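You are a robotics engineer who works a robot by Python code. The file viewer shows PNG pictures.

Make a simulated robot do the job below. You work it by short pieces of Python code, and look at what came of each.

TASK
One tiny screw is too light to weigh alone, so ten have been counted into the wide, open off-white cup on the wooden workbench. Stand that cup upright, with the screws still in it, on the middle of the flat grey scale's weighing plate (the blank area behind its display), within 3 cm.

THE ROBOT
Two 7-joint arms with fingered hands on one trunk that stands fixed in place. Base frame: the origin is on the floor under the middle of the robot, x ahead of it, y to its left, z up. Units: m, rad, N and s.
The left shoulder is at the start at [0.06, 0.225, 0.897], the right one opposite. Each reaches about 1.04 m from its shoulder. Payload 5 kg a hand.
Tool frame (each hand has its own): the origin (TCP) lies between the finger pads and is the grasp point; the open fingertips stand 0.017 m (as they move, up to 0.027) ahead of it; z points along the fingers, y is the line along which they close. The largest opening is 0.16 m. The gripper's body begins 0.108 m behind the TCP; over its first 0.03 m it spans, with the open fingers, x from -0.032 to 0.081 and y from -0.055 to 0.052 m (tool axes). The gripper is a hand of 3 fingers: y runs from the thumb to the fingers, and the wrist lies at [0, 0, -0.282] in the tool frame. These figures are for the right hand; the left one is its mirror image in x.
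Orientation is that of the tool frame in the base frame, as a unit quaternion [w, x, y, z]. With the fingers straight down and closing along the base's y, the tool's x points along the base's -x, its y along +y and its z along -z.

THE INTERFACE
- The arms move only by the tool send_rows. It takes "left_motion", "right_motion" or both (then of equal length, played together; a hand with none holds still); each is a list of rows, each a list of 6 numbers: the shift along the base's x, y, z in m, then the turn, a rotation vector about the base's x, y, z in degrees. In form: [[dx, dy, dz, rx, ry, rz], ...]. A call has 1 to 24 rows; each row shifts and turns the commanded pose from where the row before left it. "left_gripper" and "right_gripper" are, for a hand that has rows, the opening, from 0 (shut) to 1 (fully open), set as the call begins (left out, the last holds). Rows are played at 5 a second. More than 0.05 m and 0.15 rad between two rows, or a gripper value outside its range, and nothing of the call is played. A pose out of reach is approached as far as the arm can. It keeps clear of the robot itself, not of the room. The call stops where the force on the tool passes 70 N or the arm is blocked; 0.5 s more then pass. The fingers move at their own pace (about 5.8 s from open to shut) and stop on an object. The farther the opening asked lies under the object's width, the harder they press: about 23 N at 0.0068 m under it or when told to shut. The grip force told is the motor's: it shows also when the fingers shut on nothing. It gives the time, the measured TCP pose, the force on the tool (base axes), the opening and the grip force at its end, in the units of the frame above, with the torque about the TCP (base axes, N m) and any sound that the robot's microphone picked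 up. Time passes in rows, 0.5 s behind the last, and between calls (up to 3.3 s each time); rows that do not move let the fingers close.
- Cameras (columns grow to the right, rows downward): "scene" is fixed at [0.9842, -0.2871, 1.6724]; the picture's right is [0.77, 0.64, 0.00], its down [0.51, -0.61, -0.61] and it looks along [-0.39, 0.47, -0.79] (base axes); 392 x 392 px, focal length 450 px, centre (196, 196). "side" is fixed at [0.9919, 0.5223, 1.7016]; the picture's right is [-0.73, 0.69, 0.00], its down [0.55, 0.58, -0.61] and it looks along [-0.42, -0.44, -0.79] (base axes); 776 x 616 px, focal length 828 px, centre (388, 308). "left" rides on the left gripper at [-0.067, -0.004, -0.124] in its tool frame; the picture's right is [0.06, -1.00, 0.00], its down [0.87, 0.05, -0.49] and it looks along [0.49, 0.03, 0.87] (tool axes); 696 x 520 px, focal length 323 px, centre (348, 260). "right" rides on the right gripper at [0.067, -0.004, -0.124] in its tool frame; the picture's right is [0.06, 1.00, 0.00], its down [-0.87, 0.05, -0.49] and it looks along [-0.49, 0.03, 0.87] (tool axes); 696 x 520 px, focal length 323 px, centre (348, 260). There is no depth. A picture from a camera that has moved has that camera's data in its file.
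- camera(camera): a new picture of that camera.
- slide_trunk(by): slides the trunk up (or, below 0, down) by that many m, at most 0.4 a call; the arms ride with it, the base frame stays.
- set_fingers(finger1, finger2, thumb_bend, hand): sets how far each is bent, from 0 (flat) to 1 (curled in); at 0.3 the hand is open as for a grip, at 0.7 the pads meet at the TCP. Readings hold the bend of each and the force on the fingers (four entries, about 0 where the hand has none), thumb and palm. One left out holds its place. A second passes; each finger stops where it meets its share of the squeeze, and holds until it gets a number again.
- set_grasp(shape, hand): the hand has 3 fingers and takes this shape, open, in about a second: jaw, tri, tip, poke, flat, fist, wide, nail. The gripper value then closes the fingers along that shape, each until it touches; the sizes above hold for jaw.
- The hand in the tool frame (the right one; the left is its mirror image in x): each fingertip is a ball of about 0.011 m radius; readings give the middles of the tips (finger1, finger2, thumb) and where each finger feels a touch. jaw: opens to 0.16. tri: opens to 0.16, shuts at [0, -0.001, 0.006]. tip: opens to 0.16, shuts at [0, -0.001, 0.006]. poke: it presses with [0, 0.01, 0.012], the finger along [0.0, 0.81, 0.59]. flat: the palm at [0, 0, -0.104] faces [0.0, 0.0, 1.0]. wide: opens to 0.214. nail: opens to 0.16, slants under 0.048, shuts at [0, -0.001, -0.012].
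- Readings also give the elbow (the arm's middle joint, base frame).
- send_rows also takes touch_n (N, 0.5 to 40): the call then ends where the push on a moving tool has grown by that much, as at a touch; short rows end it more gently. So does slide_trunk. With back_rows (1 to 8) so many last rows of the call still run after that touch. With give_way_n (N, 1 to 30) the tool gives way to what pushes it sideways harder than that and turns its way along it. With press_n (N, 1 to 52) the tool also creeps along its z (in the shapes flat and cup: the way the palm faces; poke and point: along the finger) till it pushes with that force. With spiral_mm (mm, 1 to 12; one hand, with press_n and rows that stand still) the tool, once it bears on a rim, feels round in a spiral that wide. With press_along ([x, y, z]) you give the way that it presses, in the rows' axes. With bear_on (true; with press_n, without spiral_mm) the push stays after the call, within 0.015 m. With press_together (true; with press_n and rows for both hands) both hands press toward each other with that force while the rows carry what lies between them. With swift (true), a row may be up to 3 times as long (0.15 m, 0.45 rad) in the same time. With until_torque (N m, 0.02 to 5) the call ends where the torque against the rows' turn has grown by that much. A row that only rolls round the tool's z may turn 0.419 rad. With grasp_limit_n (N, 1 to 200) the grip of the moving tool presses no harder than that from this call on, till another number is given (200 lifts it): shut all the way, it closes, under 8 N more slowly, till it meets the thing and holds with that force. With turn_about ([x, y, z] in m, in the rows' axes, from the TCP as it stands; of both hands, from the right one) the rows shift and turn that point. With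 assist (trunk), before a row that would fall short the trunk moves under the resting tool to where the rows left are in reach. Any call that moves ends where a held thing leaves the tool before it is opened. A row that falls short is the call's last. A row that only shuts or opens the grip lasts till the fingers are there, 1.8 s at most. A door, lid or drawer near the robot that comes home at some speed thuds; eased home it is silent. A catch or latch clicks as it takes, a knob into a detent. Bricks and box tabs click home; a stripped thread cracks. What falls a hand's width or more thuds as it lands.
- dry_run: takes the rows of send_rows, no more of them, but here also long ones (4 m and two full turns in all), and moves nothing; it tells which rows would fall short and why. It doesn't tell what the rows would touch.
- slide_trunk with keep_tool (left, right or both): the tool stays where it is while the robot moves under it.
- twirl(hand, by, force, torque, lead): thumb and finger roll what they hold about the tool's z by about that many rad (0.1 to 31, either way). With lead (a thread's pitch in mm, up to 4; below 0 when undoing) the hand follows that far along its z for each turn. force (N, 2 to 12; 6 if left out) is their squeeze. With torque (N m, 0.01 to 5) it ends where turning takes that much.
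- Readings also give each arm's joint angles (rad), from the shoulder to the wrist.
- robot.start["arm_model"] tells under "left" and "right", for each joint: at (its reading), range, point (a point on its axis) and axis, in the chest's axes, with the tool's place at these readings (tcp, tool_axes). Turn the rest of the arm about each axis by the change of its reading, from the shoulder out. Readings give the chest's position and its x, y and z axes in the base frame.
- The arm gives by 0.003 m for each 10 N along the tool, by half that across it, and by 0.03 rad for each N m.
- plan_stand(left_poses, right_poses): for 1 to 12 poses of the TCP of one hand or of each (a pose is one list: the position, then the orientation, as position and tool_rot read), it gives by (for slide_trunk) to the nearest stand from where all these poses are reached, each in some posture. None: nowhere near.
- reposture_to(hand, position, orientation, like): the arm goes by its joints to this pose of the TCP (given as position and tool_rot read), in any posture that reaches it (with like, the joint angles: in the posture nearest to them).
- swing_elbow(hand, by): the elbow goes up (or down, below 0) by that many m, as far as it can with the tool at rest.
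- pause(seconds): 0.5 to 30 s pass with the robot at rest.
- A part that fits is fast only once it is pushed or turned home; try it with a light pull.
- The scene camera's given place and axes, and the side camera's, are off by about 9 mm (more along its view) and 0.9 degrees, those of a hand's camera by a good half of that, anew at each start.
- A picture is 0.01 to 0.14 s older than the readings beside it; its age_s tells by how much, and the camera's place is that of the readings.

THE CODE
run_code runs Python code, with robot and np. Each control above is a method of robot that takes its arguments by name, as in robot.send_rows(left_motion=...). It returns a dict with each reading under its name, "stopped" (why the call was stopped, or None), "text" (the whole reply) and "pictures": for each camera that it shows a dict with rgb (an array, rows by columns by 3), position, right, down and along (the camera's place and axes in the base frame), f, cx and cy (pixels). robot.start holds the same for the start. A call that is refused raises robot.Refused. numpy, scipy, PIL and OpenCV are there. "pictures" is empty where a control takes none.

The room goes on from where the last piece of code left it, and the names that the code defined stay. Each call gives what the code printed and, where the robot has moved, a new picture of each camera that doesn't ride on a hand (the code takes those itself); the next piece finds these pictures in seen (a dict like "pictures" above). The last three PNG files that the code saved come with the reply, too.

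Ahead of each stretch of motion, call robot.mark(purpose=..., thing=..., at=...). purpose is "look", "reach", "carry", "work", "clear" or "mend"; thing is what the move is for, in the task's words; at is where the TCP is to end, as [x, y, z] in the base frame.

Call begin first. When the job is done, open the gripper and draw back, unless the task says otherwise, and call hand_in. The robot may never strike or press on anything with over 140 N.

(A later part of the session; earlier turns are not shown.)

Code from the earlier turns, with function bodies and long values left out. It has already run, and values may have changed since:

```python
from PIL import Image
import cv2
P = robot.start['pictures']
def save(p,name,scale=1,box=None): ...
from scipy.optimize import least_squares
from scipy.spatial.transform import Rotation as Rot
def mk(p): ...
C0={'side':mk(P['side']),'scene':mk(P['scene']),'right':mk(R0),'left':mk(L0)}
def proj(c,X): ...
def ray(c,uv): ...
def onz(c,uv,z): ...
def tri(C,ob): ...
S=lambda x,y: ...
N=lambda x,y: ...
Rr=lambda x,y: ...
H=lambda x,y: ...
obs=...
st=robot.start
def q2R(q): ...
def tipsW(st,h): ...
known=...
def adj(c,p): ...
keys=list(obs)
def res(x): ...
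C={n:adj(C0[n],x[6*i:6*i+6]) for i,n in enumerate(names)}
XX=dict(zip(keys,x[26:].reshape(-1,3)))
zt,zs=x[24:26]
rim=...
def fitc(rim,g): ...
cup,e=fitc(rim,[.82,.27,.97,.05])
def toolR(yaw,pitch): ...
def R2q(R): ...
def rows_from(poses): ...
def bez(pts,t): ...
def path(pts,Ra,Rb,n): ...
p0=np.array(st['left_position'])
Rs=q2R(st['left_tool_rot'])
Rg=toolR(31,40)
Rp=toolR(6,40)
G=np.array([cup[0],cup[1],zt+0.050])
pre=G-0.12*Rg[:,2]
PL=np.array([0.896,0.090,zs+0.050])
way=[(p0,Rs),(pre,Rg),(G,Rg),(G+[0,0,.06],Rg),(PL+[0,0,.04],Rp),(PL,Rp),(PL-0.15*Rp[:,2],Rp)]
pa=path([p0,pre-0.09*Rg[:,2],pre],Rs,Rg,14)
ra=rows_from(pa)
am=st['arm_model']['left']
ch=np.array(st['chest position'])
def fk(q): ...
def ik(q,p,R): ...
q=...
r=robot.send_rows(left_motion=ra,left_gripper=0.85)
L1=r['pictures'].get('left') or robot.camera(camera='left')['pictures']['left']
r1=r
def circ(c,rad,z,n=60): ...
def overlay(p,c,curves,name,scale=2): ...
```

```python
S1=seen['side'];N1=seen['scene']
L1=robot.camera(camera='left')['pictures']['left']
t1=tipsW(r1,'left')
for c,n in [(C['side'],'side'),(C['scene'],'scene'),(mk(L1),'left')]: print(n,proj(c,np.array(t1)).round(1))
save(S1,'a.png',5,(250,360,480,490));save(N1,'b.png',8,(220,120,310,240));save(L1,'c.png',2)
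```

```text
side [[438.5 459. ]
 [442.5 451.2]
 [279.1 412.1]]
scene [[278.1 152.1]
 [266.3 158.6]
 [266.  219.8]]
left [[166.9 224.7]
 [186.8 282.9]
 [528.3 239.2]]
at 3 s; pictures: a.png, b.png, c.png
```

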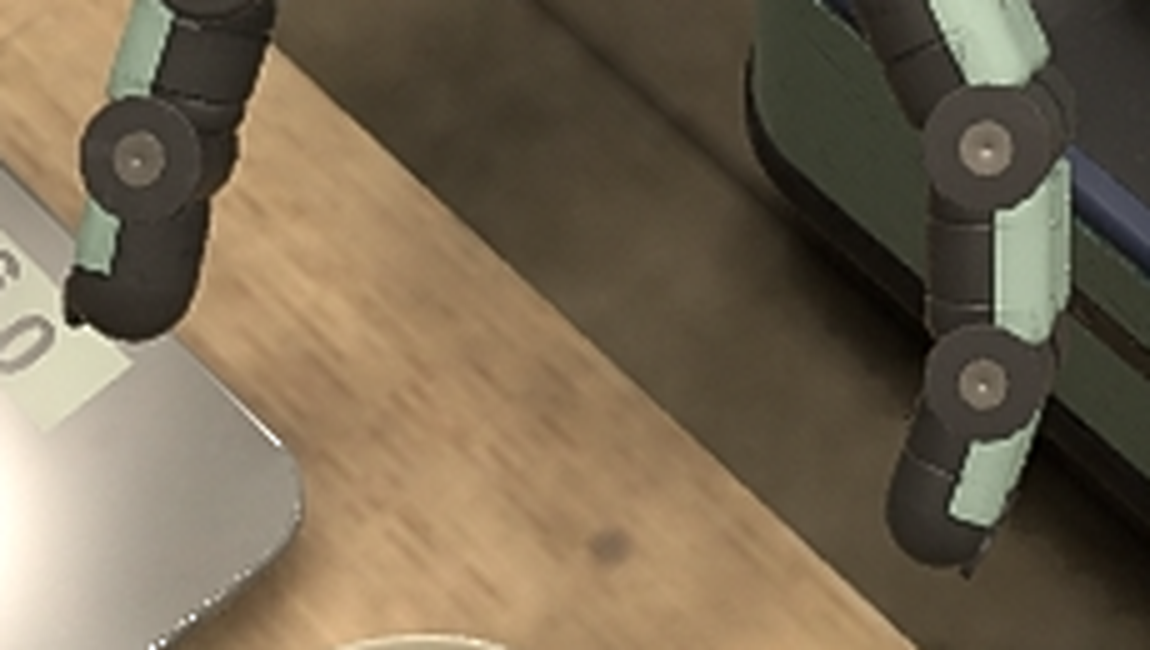

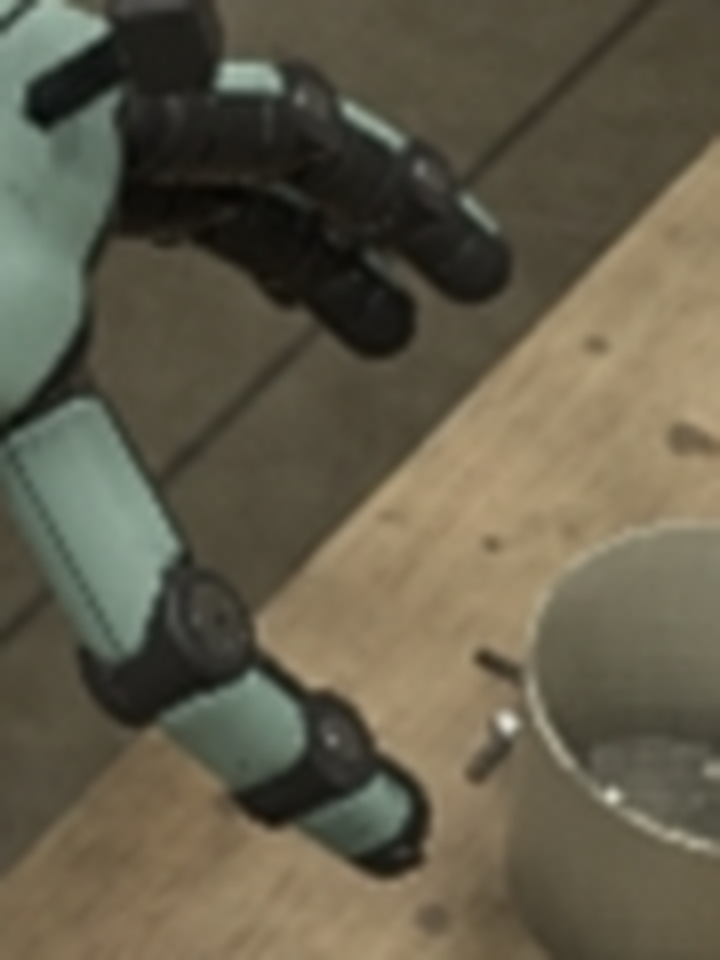

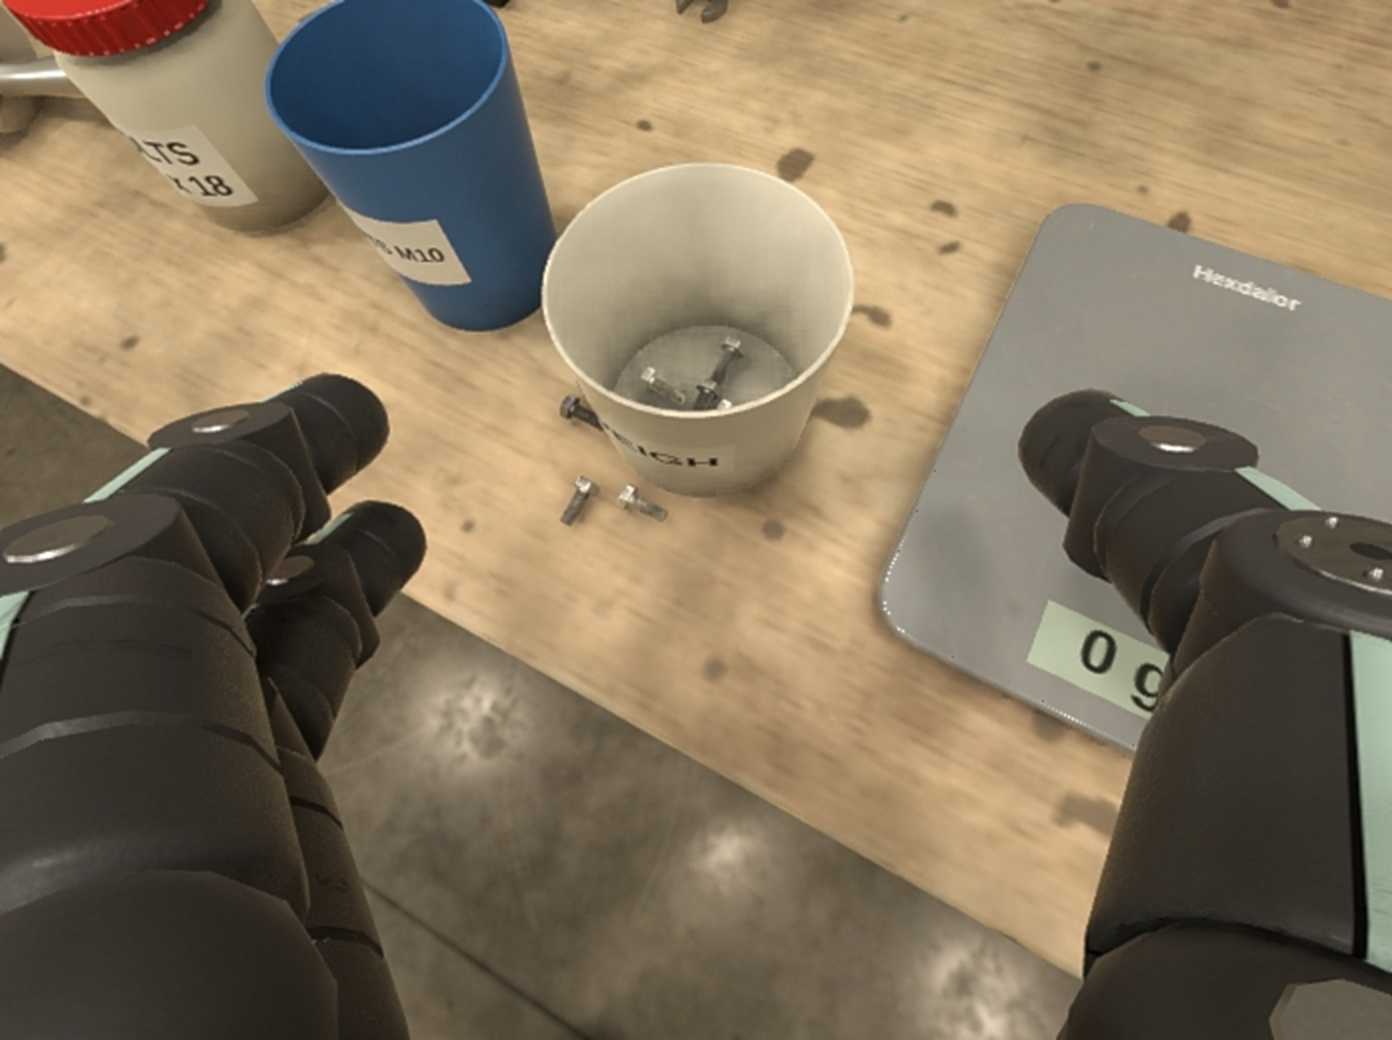

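```python
D=lambda x,y:(x/2,y/2)
C0['l1']=mk(L1)
for k,uv in dict(d3=(1028,661),d4=(1049,600),logo=(1246,288),st4=(714,668),st6=(868,315),st7=(467,526),st8=(949,247)).items(): obs[k]['l1']=D(*uv)
obs['st9']=dict(scene=N(420,524),l1=D(773,530))
obs['st10']=dict(scene=N(837,797),l1=D(943,208))
obs['st11']=dict(scene=N(920,653),l1=D(795,164))
obs['st12']=dict(scene=N(995,503),l1=D(644,125))
known+= [('side',t1[0],(250+940/5,360+514/5)),('side',t1[2],(250+137/5,360+285/5)),
('scene',t1[0],(220+471/8,120+263/8)),('scene',t1[1],(220+377/8,120+319/8)),('scene',t1[2],(220+385/8,120+828/8)),
('l1',t1[0],D(331,428)),('l1',t1[1],D(378,548)),('l1',t1[2],D(1082,450))]
names=['side','scene','right','left','l1'];keys=list(obs);n0=6*len(names)
def res(x):
    C={n:adj(C0[n],x[6*i:6*i+6]) for i,n in enumerate(names)}
    r=[]
    for i,n in enumerate(names):
        s=1 if i<2 else .55
        r+=list(x[6*i:6*i+3]/(0.007*s))+list(x[6*i+3:6*i+6]/(np.radians(.65)*s))
    X=x[n0+2:].reshape(-1,3)
    for k,Xk in zip(keys,X):
        for c,uv in obs[k].items(): r+=list((proj(C[c],Xk)-uv)/(1. if c=='l1' else .5))
        if k.startswith('st'): r.append((Xk[2]-x[n0])/0.0003)
        if k in('T','d1','d2','d3','d4','logo'): r.append((Xk[2]-x[n0+1])/0.0007)
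    for c,Xk,uv in known: r+=list((proj(C[c],Xk)-uv)/(3. if c=='l1' else 1.2))
    return np.array(r)
x0=np.r_[np.zeros(n0),.89,.91,np.concatenate([tri(C0,obs[k]) for k in keys])]
so=least_squares(res,x0);x=so.x
print(so.cost,len(so.fun),len(x));print(x[:n0].reshape(-1,6).round(4));zt,zs=x[n0:n0+2];print(zt,zs);print(so.fun[-2*len(known):].round(1))
C={n:adj(C0[n],x[6*i:6*i+6]) for i,n in enumerate(names)}
XX=dict(zip(keys,x[n0+2:].reshape(-1,3)))
rim['l1']=[D(*p) for p in [(705,164),(790,186),(840,235),(853,280),(830,352),(770,399),(690,417),(610,397),(558,342),(543,290),(570,222),(630,179)]]
cup,e=fitc(rim,cup);print('cup',cup,e)
print({k:XX[k].round(4) for k in ['T','d2','d4','logo']})
for nm,pp in dict(right=[(520,100),(300,260),(105,403)],near=[(610,110),(825,322)],left=[(825,400),(600,580),(390,750)],far=[(90,490),(290,750)]).items():
    print(nm,[onz(C['side'],S(*p),zs)[:2].round(4).tolist() for p in pp])
```

```text
24.29258335197325 190 92
[[-0.0071 -0.0046 -0.0014 -0.0029 -0.0055 -0.0009]
 [-0.0072  0.0149 -0.0084  0.0123 -0.006  -0.0002]
 [ 0.0021  0.0025 -0.0005 -0.0047 -0.0011  0.0022]
 [-0.0019 -0.0008 -0.0003 -0.0013  0.0046 -0.0035]
 [-0.004   0.0009 -0.0054  0.0003  0.0014 -0.0026]]
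0.9004198308525492 0.9190292624942339
[-0.9  0.9 -0.8  0.4 -0.1  0.7  1.3  0.2  0.8  0.1  0.2  1.1  0.3  0.3
  0.1 -0.4  0.2 -1.7 -0.1  0.4 -0.3 -0.  -1.3 -1.5  0.5 -0.5 -0.4 -0.2
 -0.6  0.4]
cup [0.82473611 0.27052601 0.97998816 0.04966942] 0.0013460535608948235
{'T': array([0.789 , 0.0345, 0.9193]), 'd2': array([0.8008, 0.0598, 0.9192]), 'd4': array([0.8004, 0.1204, 0.9194]), 'logo': array([0.9653, 0.0908, 0.9188])}
right [[0.7892, 0.0043], [0.8863, 0.0054], [0.9657, 0.0067]]
near [[0.7675, 0.0312], [0.7664, 0.1543]]
left [[0.7857, 0.1772], [0.8807, 0.1757], [0.9623, 0.1749]]
far [[0.9859, 0.0317], [0.9851, 0.1531]]
at 3 s; pictures: none, as the robot has not moved
```

```python
Ax=np.array([cup[0],cup[1],zt+0.049])
G=Ax-0.004*Rg[:,2]+0.001*Rg[:,1]
robot.mark(purpose='reach',thing='wide, open off-white cup',at=[float(v) for v in G])
pc=np.array(r1['left_position'])
r=robot.send_rows(left_motion=rows_from(path([(pre+pc)/2,G],Rg,Rg,9)))
def show(r): print(r['stopped']);print('\n'.join(l for l in r['text'].split('\n') if not l.startswith('right') and not l.startswith('chest axes')))
show(r);r2=r
L2=robot.camera(camera='left')['pictures']['left'];save(L2,'l2.png',1.5)
```

```text
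None
time: 5.4
left_position: [0.8218, 0.2702, 0.9526]
left_tool_rot: [0.405, -0.239, 0.875, 0.114]
left_force: [0.4, 0.0, -0.3]
left_torque: [-0.03, 0.0, 0.03]
left_gripper_width: 0.1344
left_grip_force: 0.1
left_shape: jaw
left_bend: [0.36, 0.36, 0.37]
left_finger forces: [0.0, 0.1, 0.1, 0.0, 0.0, 0.0]
left_fingertips: [[-0.0152, 0.078, 0.0077], [0.0147, 0.0779, 0.0066], [0.0001, -0.0803, 0.0046]]
left_joint angles: [-0.225, 0.595, 0.026, 1.4, -1.56, 1.028, 2.684]
left_elbow: [0.3108, 0.2768, 1.2092]
left joints allow a turn about the tool's z of: [5.585, -0.175]
trunk travel left (down, up): [-0.285, 0.305]
chest position: [-0.0001, 0.0006, 0.8973]
at 5 s; pictures: scene, side, l2.png
```

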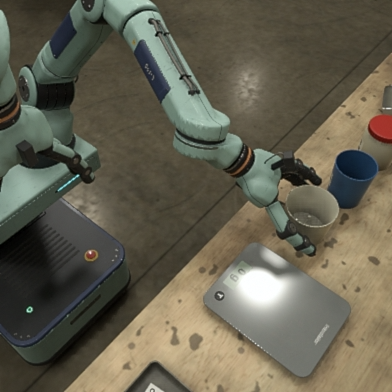

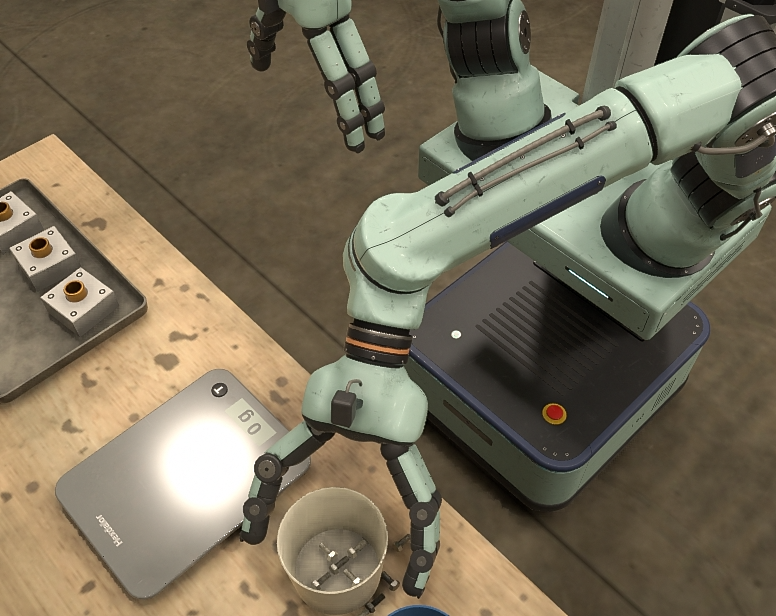

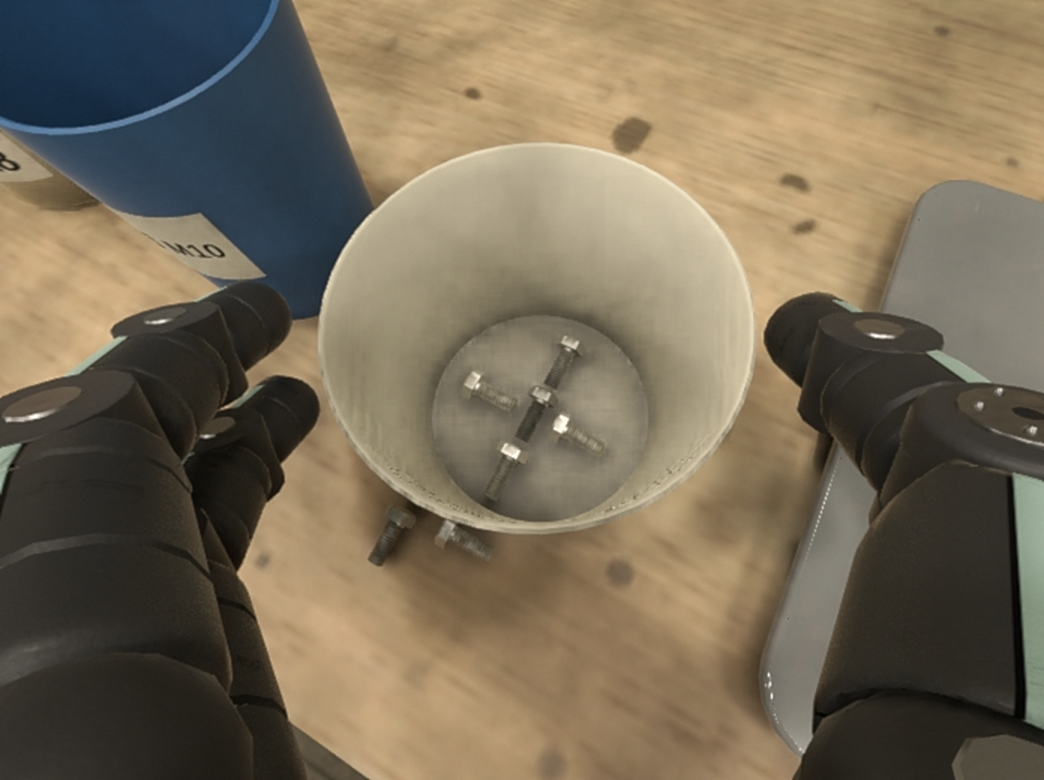

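```python
def avg(cam,n=6):
    ps=[robot.camera(camera=cam)['pictures'][cam] for _ in range(n)]
    p=dict(ps[-1]);p['rgb']=np.mean([np.asarray(q['rgb'],float) for q in ps],0);return p
L2=avg('left');S2=avg('side')
save(L2,'a.png',5,(230,190,460,390));save(P['side'],'b.png',8,(275,500,425,616));save(L1,'c.png',6,(265,150,435,275))
def handcam(p):
    c=mk(p);c1=C0['l1'];a=C['l1']
    c['pos']=c['pos']+((a['pos']-c1['pos'])@c1['R'].T)@c['R'];c['R']=a['R']@c1['R'].T@c['R'];return c
C['l2']=handcam(L2)
for nm,s,l in [('c',(912,685),(541,396)),('+x',(857,731),(569,346)),('-x',(965,636),(511,453)),('+y',(980,722),(472,383)),('-y',(904,645),(562,425)),('A',(1100,618),(401,517))]:
    print(nm,tri(C,dict(side=S(*s),l2=H(*l))).round(4))
rim['l2']=[H(*p) for p in [(540,143),(660,175),(735,255),(754,330),(725,432),(640,505),(535,532),(420,503),(345,425),(319,335),(350,240),(430,172)]]
print(fitc(rim,cup))
print(fitc({'l2':[H(*p) for p in [(540,316),(610,340),(648,410),(432,415),(465,342),(620,485),(460,487)]],'side':[S(*p) for p in [(930,567),(850,590),(805,660),(1000,590)]]},[.825,.27,.9,.04]))
```

```text
c [0.8277 0.2704 0.9106]
+x [0.8503 0.2699 0.9112]
-x [0.8042 0.2701 0.9102]
+y [0.8202 0.295  0.9125]
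-y [0.8211 0.2587 0.9111]
A [0.7669 0.2945 0.9055]
(array([0.82465256, 0.27048873, 0.97981821, 0.0496386 ]), np.float64(0.0013738374534484135))
(array([0.82402429, 0.27036889, 0.90408209, 0.04034424]), np.float64(0.000623465788178422))
at 5 s; pictures: a.png, b.png, c.png
```

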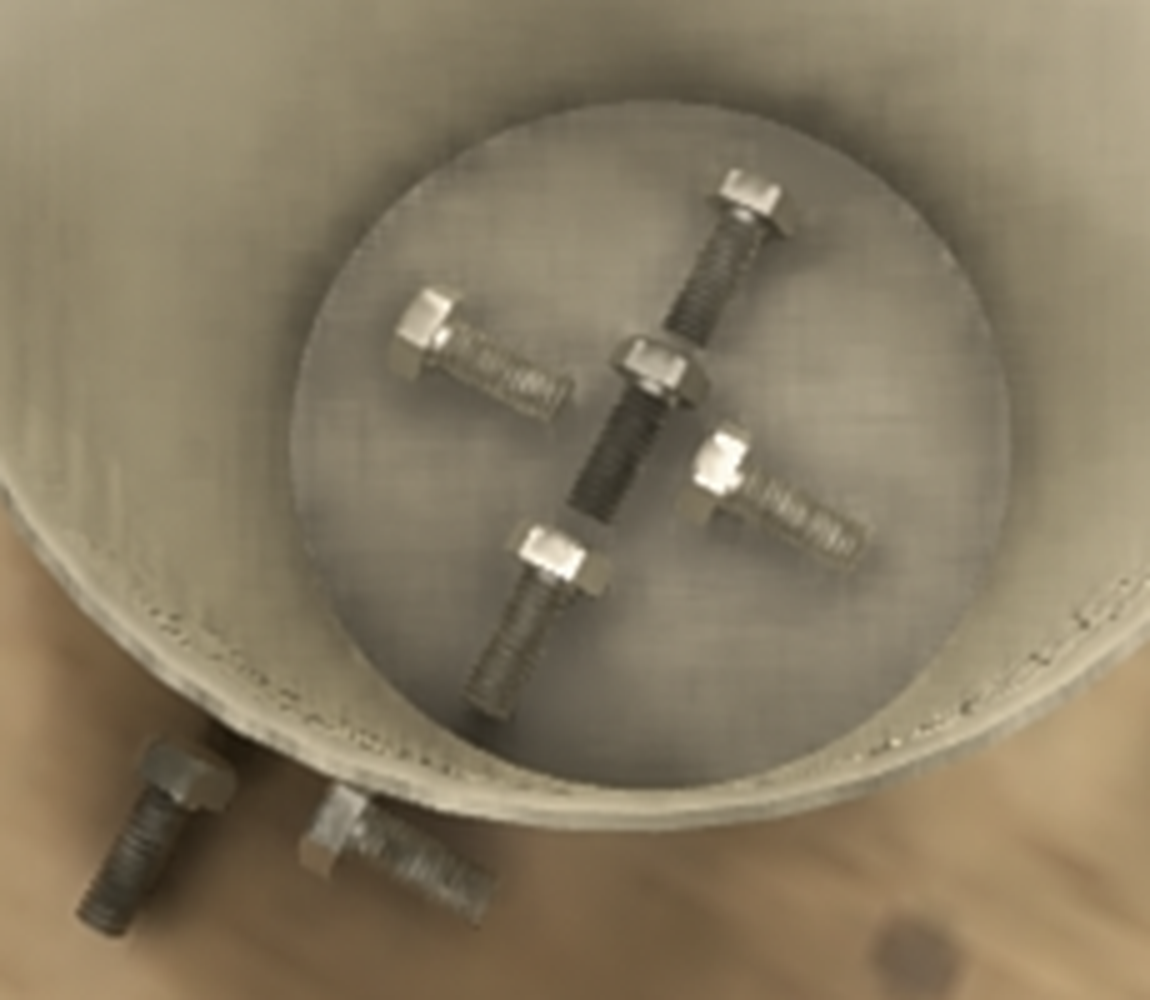

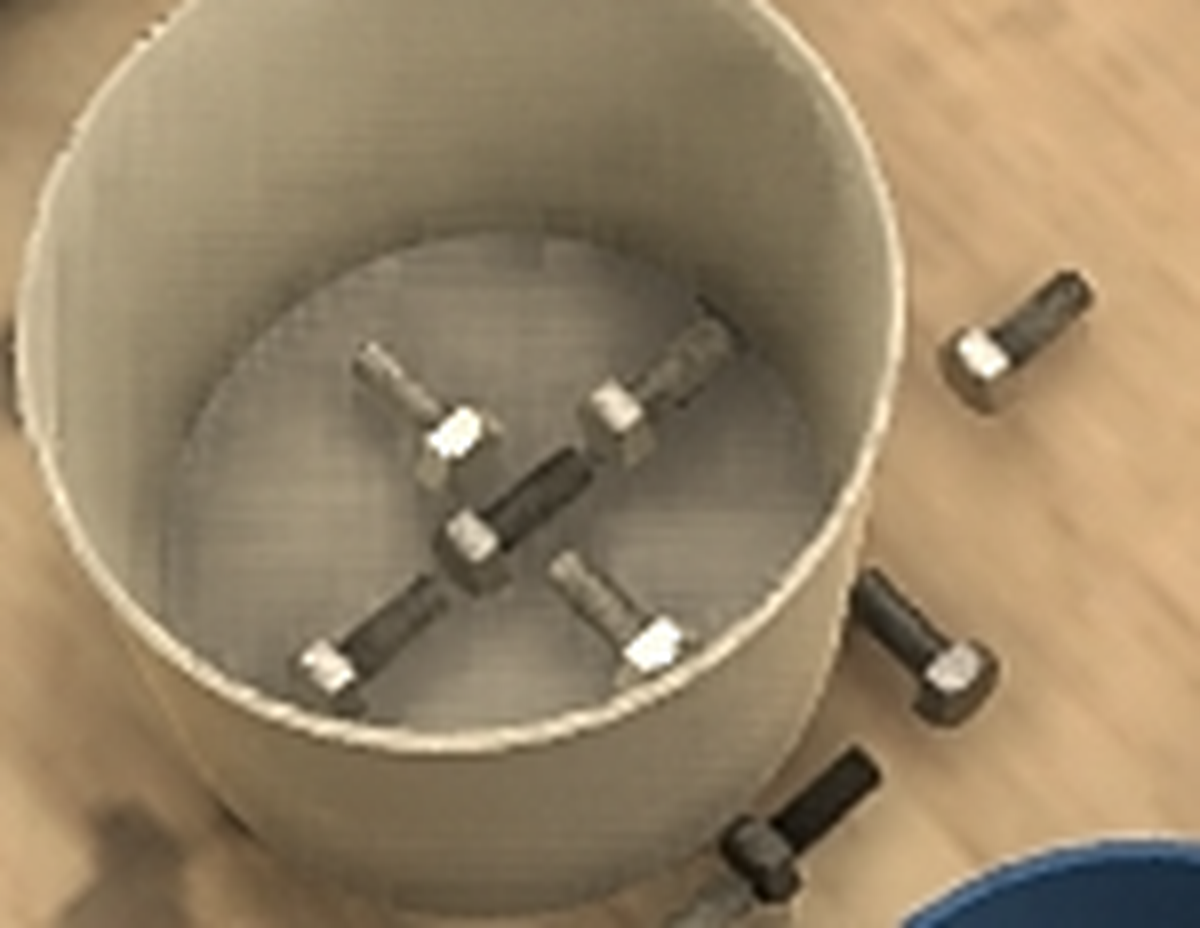

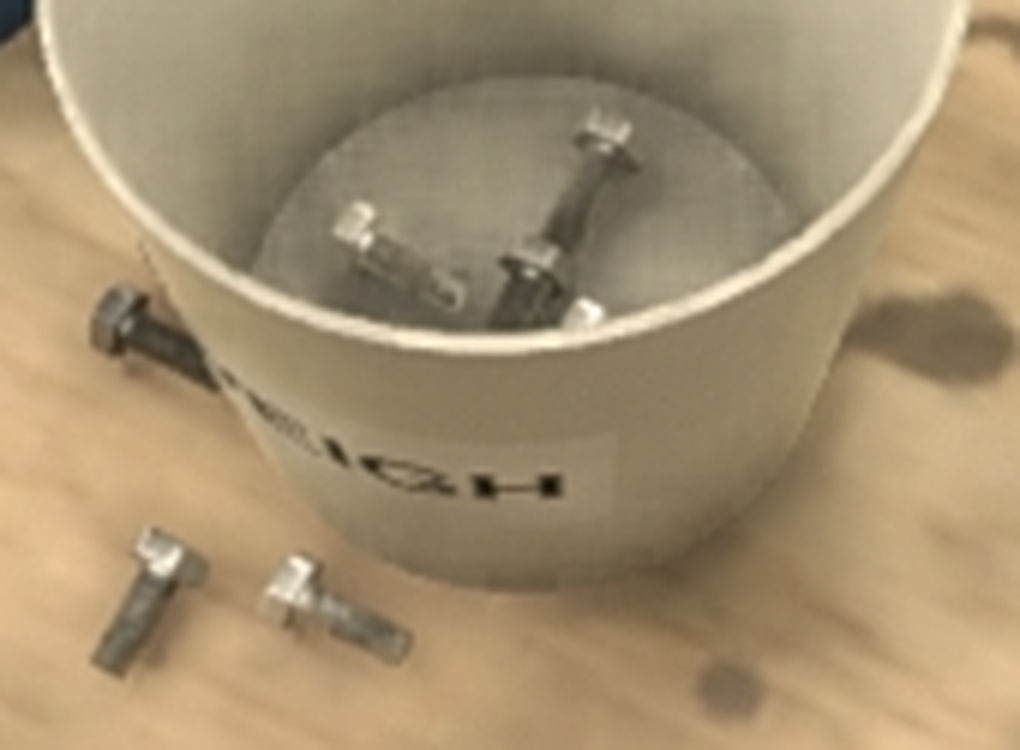

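```python
robot.mark(purpose='reach',thing='wide, open off-white cup',at=[float(v) for v in G])
r=robot.send_rows(left_motion=[[0]*6],left_gripper=0.0,grasp_limit_n=9)
show(r);r3=r
L3=robot.camera(camera='left')['pictures']['left'];overlay(L3,handcam(L3),[circ(cup,cup[3],cup[2])],'l3.png',1.5)
```

```text
None
time: 8.5
left_position: [0.8215, 0.2704, 0.9527]
left_tool_rot: [0.405, -0.239, 0.875, 0.114]
left_force: [0.5, 0.2, 0.2]
left_mean force: [0.02, 0.04, 0.06]
left_torque: [0.02, 0.01, 0.03]
left_gripper_width: 0.0863
left_grip_force: 8.9
left_shape: jaw
left_bend: [0.49, 0.5, 0.48]
left_finger forces: [4.8, 4.3, 0.1, 0.0, 8.9, 0.0]
left_fingertips: [[-0.0148, 0.0521, 0.0063], [0.0153, 0.0512, 0.0061], [-0.0002, -0.0586, 0.0052]]
left_touch: [[-0.0145, 0.0441, 0.0034], [0.0148, 0.0425, 0.0074], [-0.0009, -0.0484, -0.0022]]
left_joint angles: [-0.225, 0.593, 0.024, 1.401, -1.56, 1.026, 2.686]
left_elbow: [0.3108, 0.2768, 1.2092]
left joints allow a turn about the tool's z of: [5.585, -0.175]
trunk travel left (down, up): [-0.285, 0.305]
chest position: [-0.0002, 0.0006, 0.8973]
at 8 s; pictures: scene, side, l3.png
```

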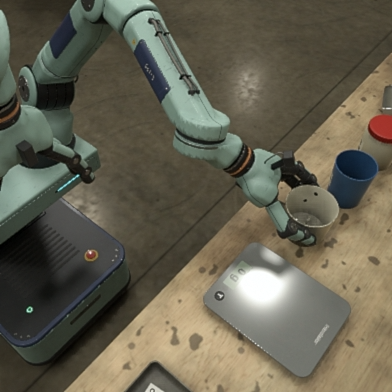

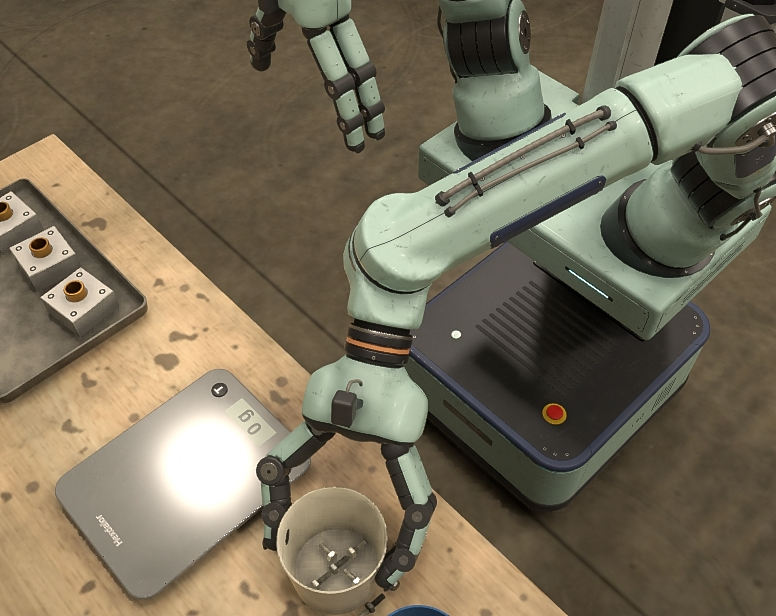

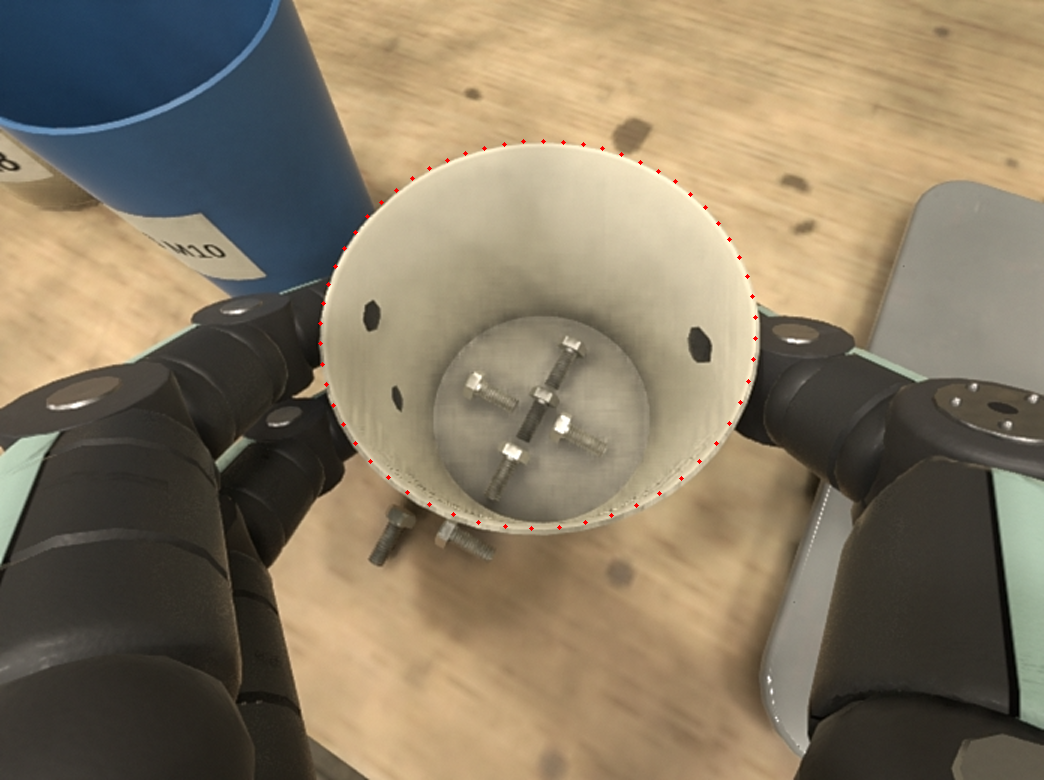

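```python
pg=np.array(r3['left_position'])
off=np.array([cup[0],cup[1],zt])-pg
plate=np.array([0.893,0.0905,zs])
PL=plate-(Rp@Rg.T)@off
robot.mark(purpose='carry',thing='wide, open off-white cup',at=[float(v) for v in PL])
pb=path([pg,pg+[0,0,.09],PL+[0,0,.075],PL+[0,0,.012]],Rg,Rp,16)
r=robot.send_rows(left_motion=rows_from(pb));show(r);r4=r
L4=robot.camera(camera='left')['pictures']['left']
cb=np.array(r['left_position'])+(Rp@Rg.T)@off;print(cb)
overlay(L4,handcam(L4),[circ(cb,cup[3],cb[2]+cup[2]-zt),circ(cb,.0403,cb[2]+.004)],'l4.png',1.5)
```

```text
None
time: 12.0
left_position: [0.8907, 0.0911, 0.9822]
left_tool_rot: [0.422, -0.047, 0.905, 0.021]
left_force: [1.2, 0.0, -0.8]
left_torque: [-0.01, -0.02, 0.02]
left_gripper_width: 0.085
left_grip_force: 9.0
left_shape: jaw
left_bend: [0.5, 0.5, 0.48]
left_finger forces: [4.4, 4.5, 0.0, 0.0, 8.8, 0.0]
left_fingertips: [[-0.0147, 0.0517, 0.0062], [0.0153, 0.0512, 0.0061], [-0.0006, -0.0576, 0.004]]
left_touch: [[-0.0142, 0.043, 0.0027], [0.0139, 0.0431, 0.0058], [-0.0001, -0.0482, 0.0004]]
left_joint angles: [-0.255, 0.787, 0.223, 1.077, -1.393, 0.944, 2.25]
left_elbow: [0.3574, 0.2312, 1.1668]
left joints allow a turn about the tool's z of: [5.236, -0.698]
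trunk travel left (down, up): [-0.285, 0.305]
chest position: [-0.0001, 0.0007, 0.897]
[0.89368617 0.08984657 0.92991983]
at 12 s; pictures: scene, side, l4.png
```

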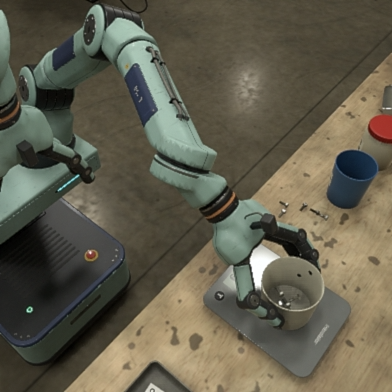

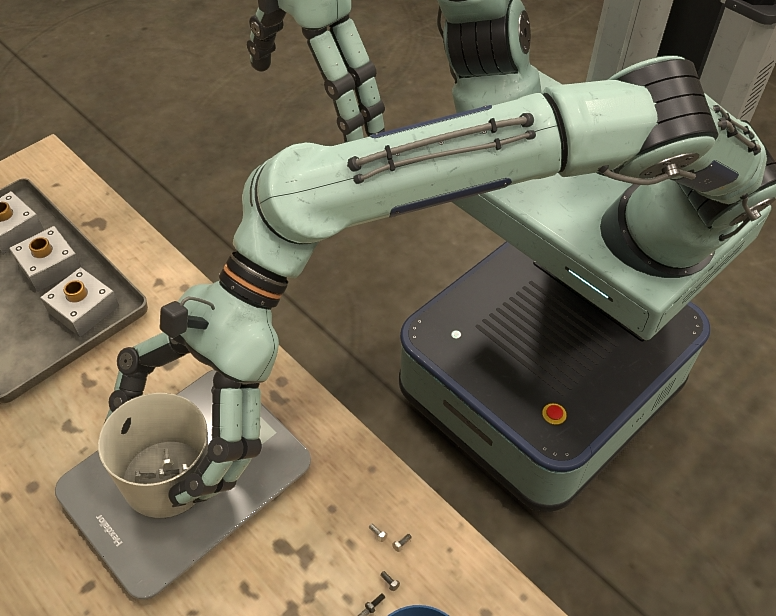

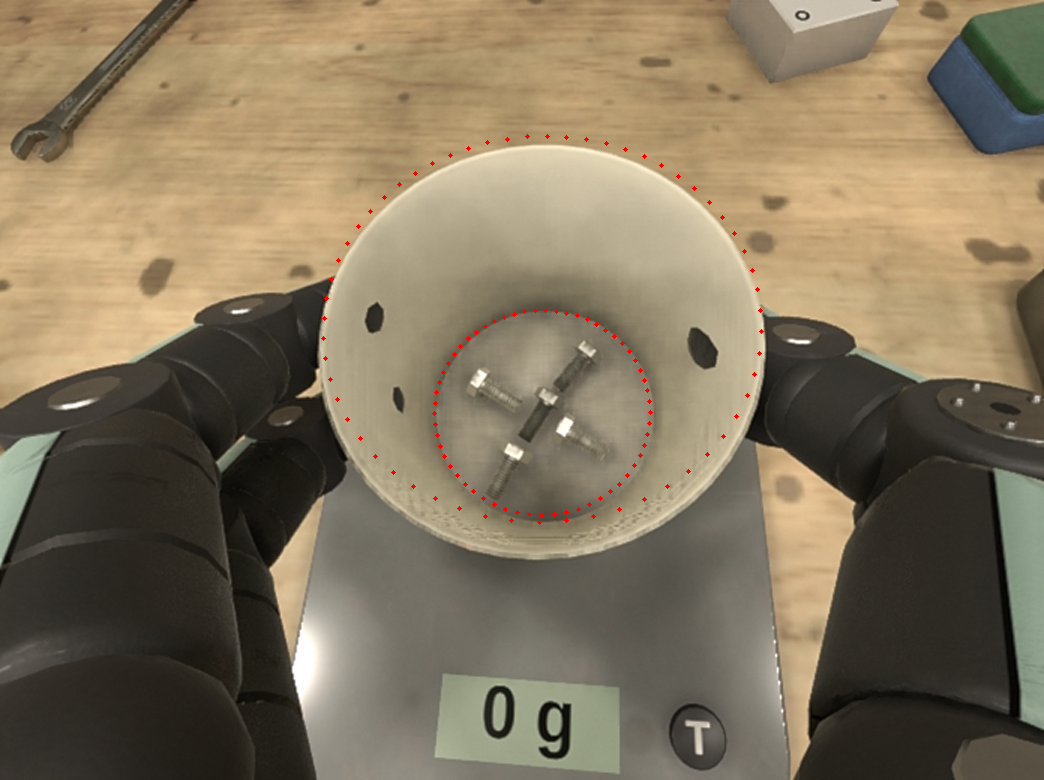

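```python
def fitpose(c,rimpx,floorpx,g,extra=[]):
    def r(p):
        R=Rot.from_rotvec([p[3],p[4],0]).as_matrix();n=R[:,2];out=[]
        for cam,px,h,rad in [(c,rimpx,.0795,.0496),(c,floorpx,.004,.0403)]+extra:
            o=p[:3]+h*n
            for uv in px:
                d=ray(cam,uv);X=cam['pos']+d*((o-cam['pos'])@n)/(d@n);out.append(np.linalg.norm(X-o)-rad)
        return np.array(out)
    s=least_squares(r,np.r_[g,0,0]);return s.x[:3].round(4),np.degrees(s.x[3:]).round(1),np.abs(s.fun).max().round(4)
print(fitpose(C['l2'],rim['l2'],[H(*p) for p in [(540,316),(610,340),(648,410),(432,415),(465,342),(620,485),(460,487)]],[.825,.27,.9]))
print(fitpose(handcam(L4),[H(*p) for p in [(545,145),(660,176),(735,250),(765,350),(740,445),(660,526),(540,559),(420,528),(345,452),(320,355),(345,255),(430,177)]],[H(*p) for p in [(545,310),(653,412),(435,412),(545,521),(620,338),(467,338)]],cb))
save(L4,'l4.png',3,(200,80,530,390))
```

```text
(array([0.824 , 0.2703, 0.9002]), array([0.1, 0.4]), np.float64(0.0006))
(array([0.8927, 0.0894, 0.9302]), array([-0.5, -4.4]), np.float64(0.0008))
at 12 s; pictures: l4.png
```

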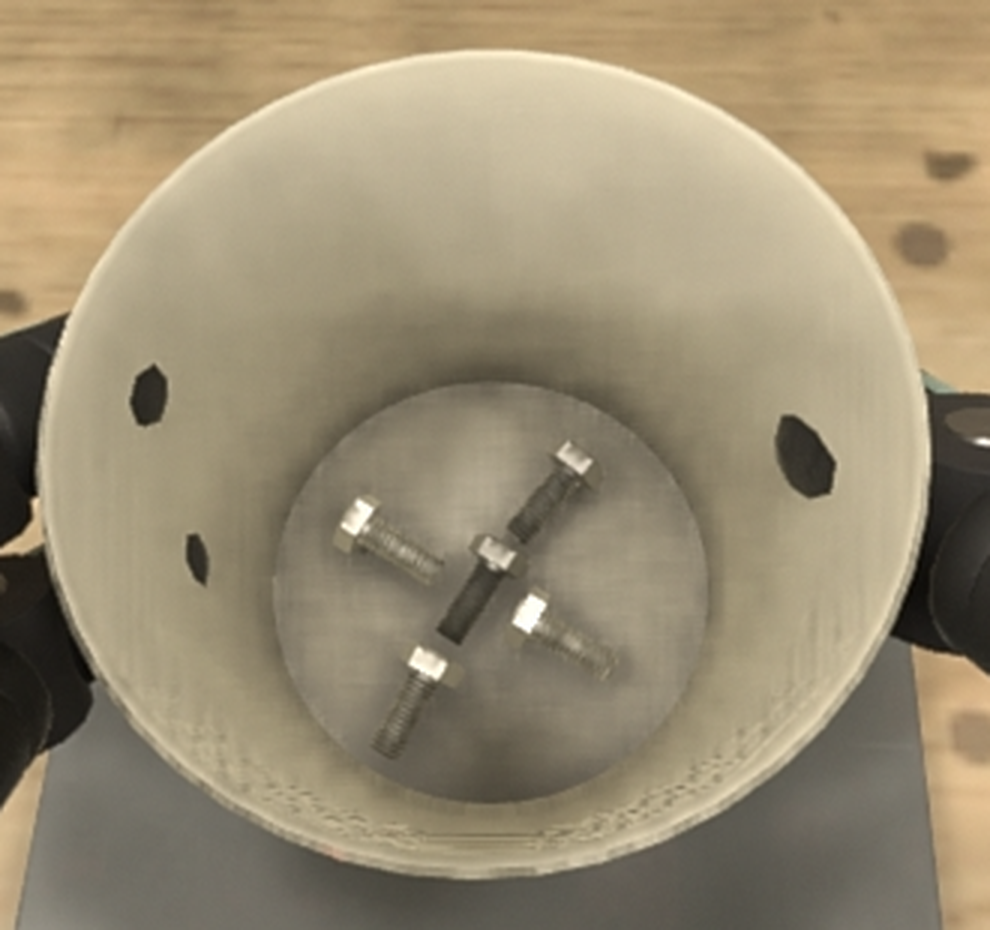

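```python
pc=np.array(r4['left_position']);base=np.array([0.8932,0.0896,0.930])
rv=np.array([0.5,4.6,0]);Rc=Rot.from_rotvec(np.radians(rv)).as_matrix()
end=base+Rc@(pc-base)+[0,0,-.011]
robot.mark(purpose='carry',thing='wide, open off-white cup',at=[float(v) for v in end])
rows=[[0,0,-.0027,*map(float,rv/3)]]*3+[[0,0,-.0015,0,0,0]]+[[0,0,-.001,0,0,0]]*6
r=robot.send_rows(left_motion=rows,turn_about=[float(v) for v in base-pc],touch_n=2.0);show(r);r5=r
L5=robot.camera(camera='left')['pictures']['left'];save(L5,'l5.png',1.5);print(end)
```

```text
stopped in row 10 (left hand): the force on the tool changed by as much as was asked; the commanded pose now lies on the row's line, as far along as the tool got
time: 14.4
left_position: [0.8949, 0.0916, 0.9707]
left_tool_rot: [0.386, -0.043, 0.921, 0.028]
left_force: [0.2, 0.0, 2.1]
left_torque: [0.05, -0.03, 0.0]
left_gripper_width: 0.085
left_grip_force: 8.5
left_shape: jaw
left_bend: [0.5, 0.5, 0.48]
left_finger forces: [4.3, 4.6, 0.1, 0.0, 9.0, 0.0]
left_fingertips: [[-0.0147, 0.0517, 0.0062], [0.0153, 0.0512, 0.0061], [-0.0006, -0.0576, 0.004]]
left_touch: [[-0.0138, 0.0431, 0.0027], [0.0136, 0.0433, 0.0061], [-0.001, -0.0481, -0.0013]]
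left_joint angles: [-0.258, 0.852, 0.236, 0.946, -1.332, 1.059, 2.082]
left_elbow: [0.3737, 0.2172, 1.1507]
left joints allow a turn about the tool's z of: [5.061, -0.873]
trunk travel left (down, up): [-0.285, 0.305]
chest position: [-0.0002, 0.0006, 0.897]
stopped in row 10 (left hand): the force on the tool changed by as much as was asked; the commanded pose now lies on the row's line, as far along as the tool got
[0.89489491 0.09064403 0.97124344]
at 14 s; pictures: scene, side, l5.png
```

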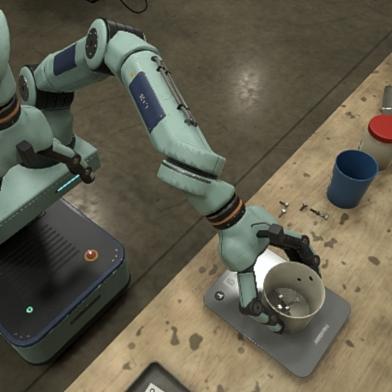

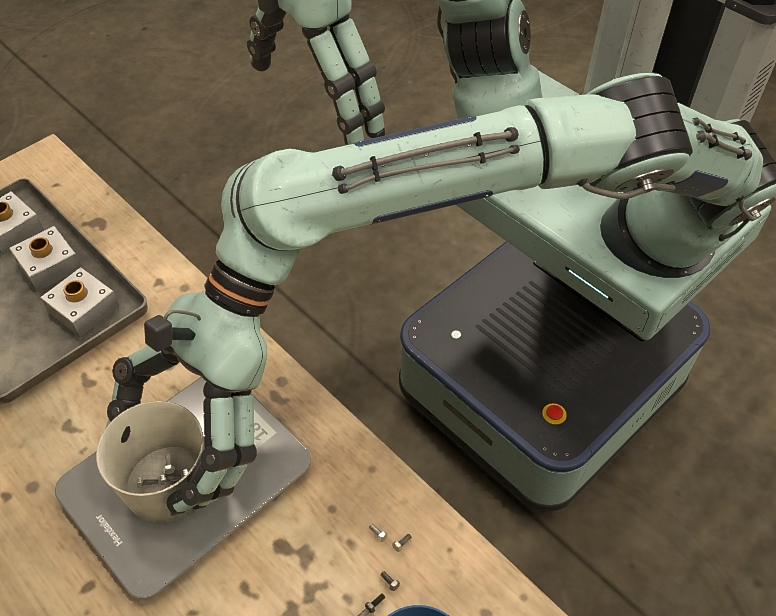

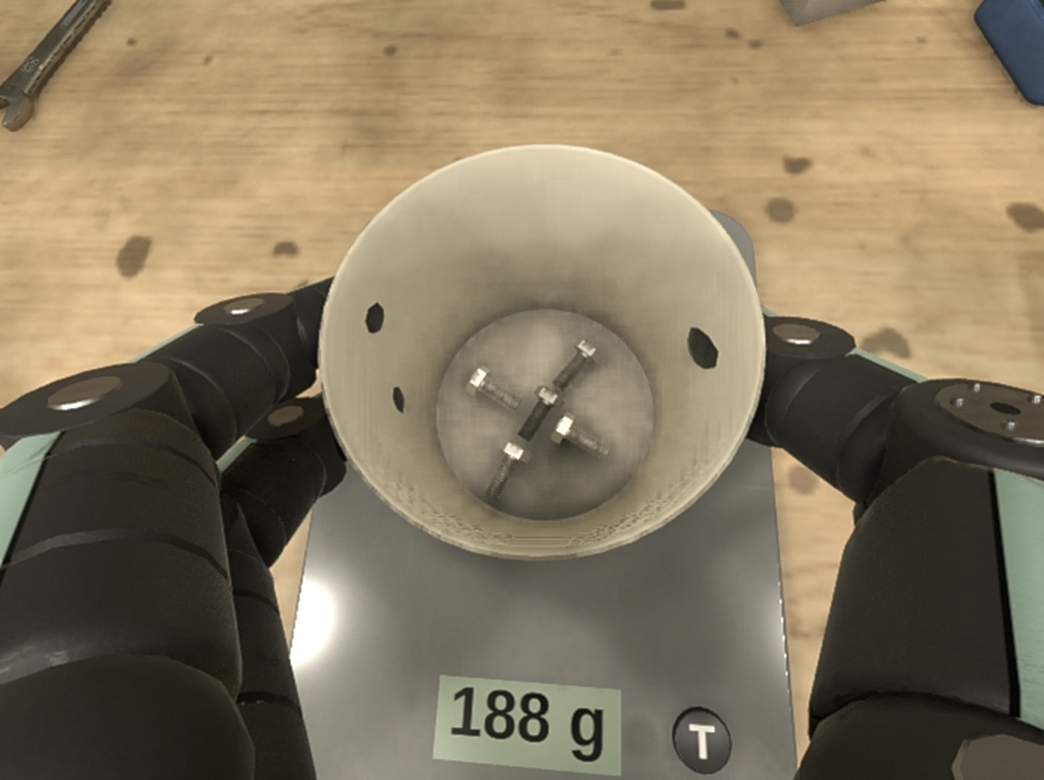

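```python
pc=np.array(r5['left_position']);Rn=q2R(r5['left_tool_rot'])
back=pc-0.19*Rn[:,2]+[0,.035,0]
robot.mark(purpose='clear',thing='wide, open off-white cup',at=[float(v) for v in back])
r=robot.send_rows(left_motion=[[0]*6],left_gripper=0.85);print(r['left_gripper_width'],r['left_finger forces'],r['left_fingertips'])
assert r['left_gripper_width']>0.115
r=robot.send_rows(left_motion=rows_from(path([pc,pc-0.08*Rn[:,2],pc-0.14*Rn[:,2],back],Rn,Rn,11)));show(r)
L6=robot.camera(camera='left')['pictures']['left'];save(L6,'l6.png',1.5)
```

```text
0.1338 [0.0, 0.0, 0.1, 0.1, 0.0, 0.1] [[-0.0155, 0.0783, 0.0063], [0.0149, 0.0781, 0.0073], [-0.0003, -0.0796, 0.0044]]
None
time: 18.9
left_position: [0.7604, 0.1092, 1.1045]
left_tool_rot: [0.387, -0.045, 0.921, 0.028]
left_force: [0.4, 0.5, -0.2]
left_torque: [-0.03, 0.0, 0.02]
left_gripper_width: 0.1338
left_grip_force: 0.0
left_shape: jaw
left_bend: [0.36, 0.36, 0.37]
left_finger forces: [0.0, 0.0, 0.1, 0.0, 0.0, 0.1]
left_fingertips: [[-0.0155, 0.0783, 0.0063], [0.0149, 0.0781, 0.0073], [-0.0003, -0.0796, 0.0044]]
left_joint angles: [-0.353, 0.466, 0.223, 1.253, -1.293, 1.216, 2.053]
left_elbow: [0.257, 0.2649, 1.2482]
left joints allow a turn about the tool's z of: [5.061, -0.873]
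trunk travel left (down, up): [-0.285, 0.305]
chest position: [-0.0003, 0.0007, 0.897]
at 19 s; pictures: scene, side, l6.png
```

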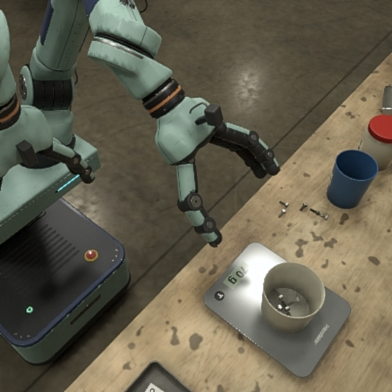

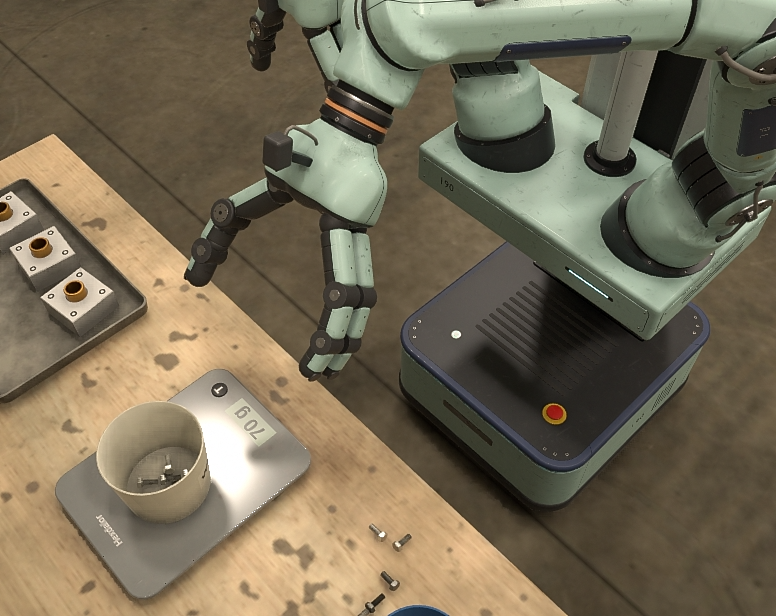

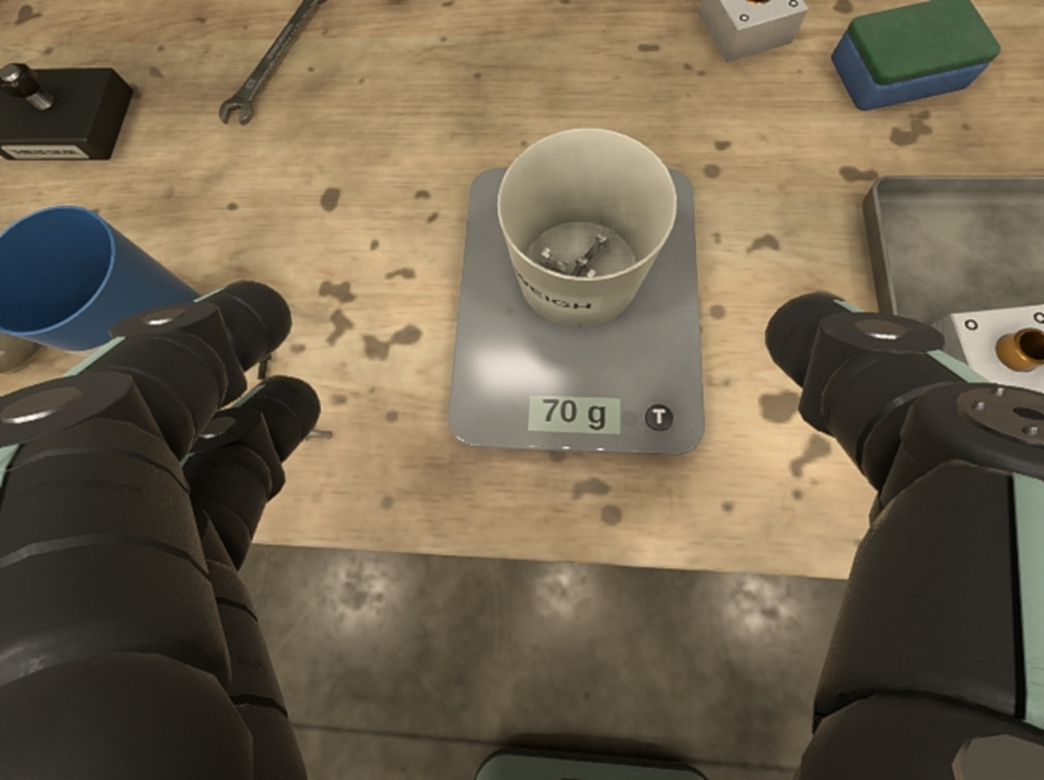

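```python
C['l6']=handcam(L6)
f,e=fitc({'l6':[H(*p) for p in [(588,129),(645,148),(676,200),(655,255),(585,281),(520,255),(498,205),(525,152)]],'side':[(155,402),(97,455),(150,496),(204,446)]},[.89,.09,1.0,.05])
print(f,e,np.linalg.norm(f[:2]-plate[:2]))
S6=avg('side');N6=avg('scene')
save(S6,'a.png',3,(30,340,480,616));save(N6,'b.png',6,(230,140,392,340))
```

```text
[0.89369025 0.08855327 0.99516378 0.05012771] 0.0006410696216630485 0.0020654767902722705
at 19 s; pictures: a.png, b.png
```

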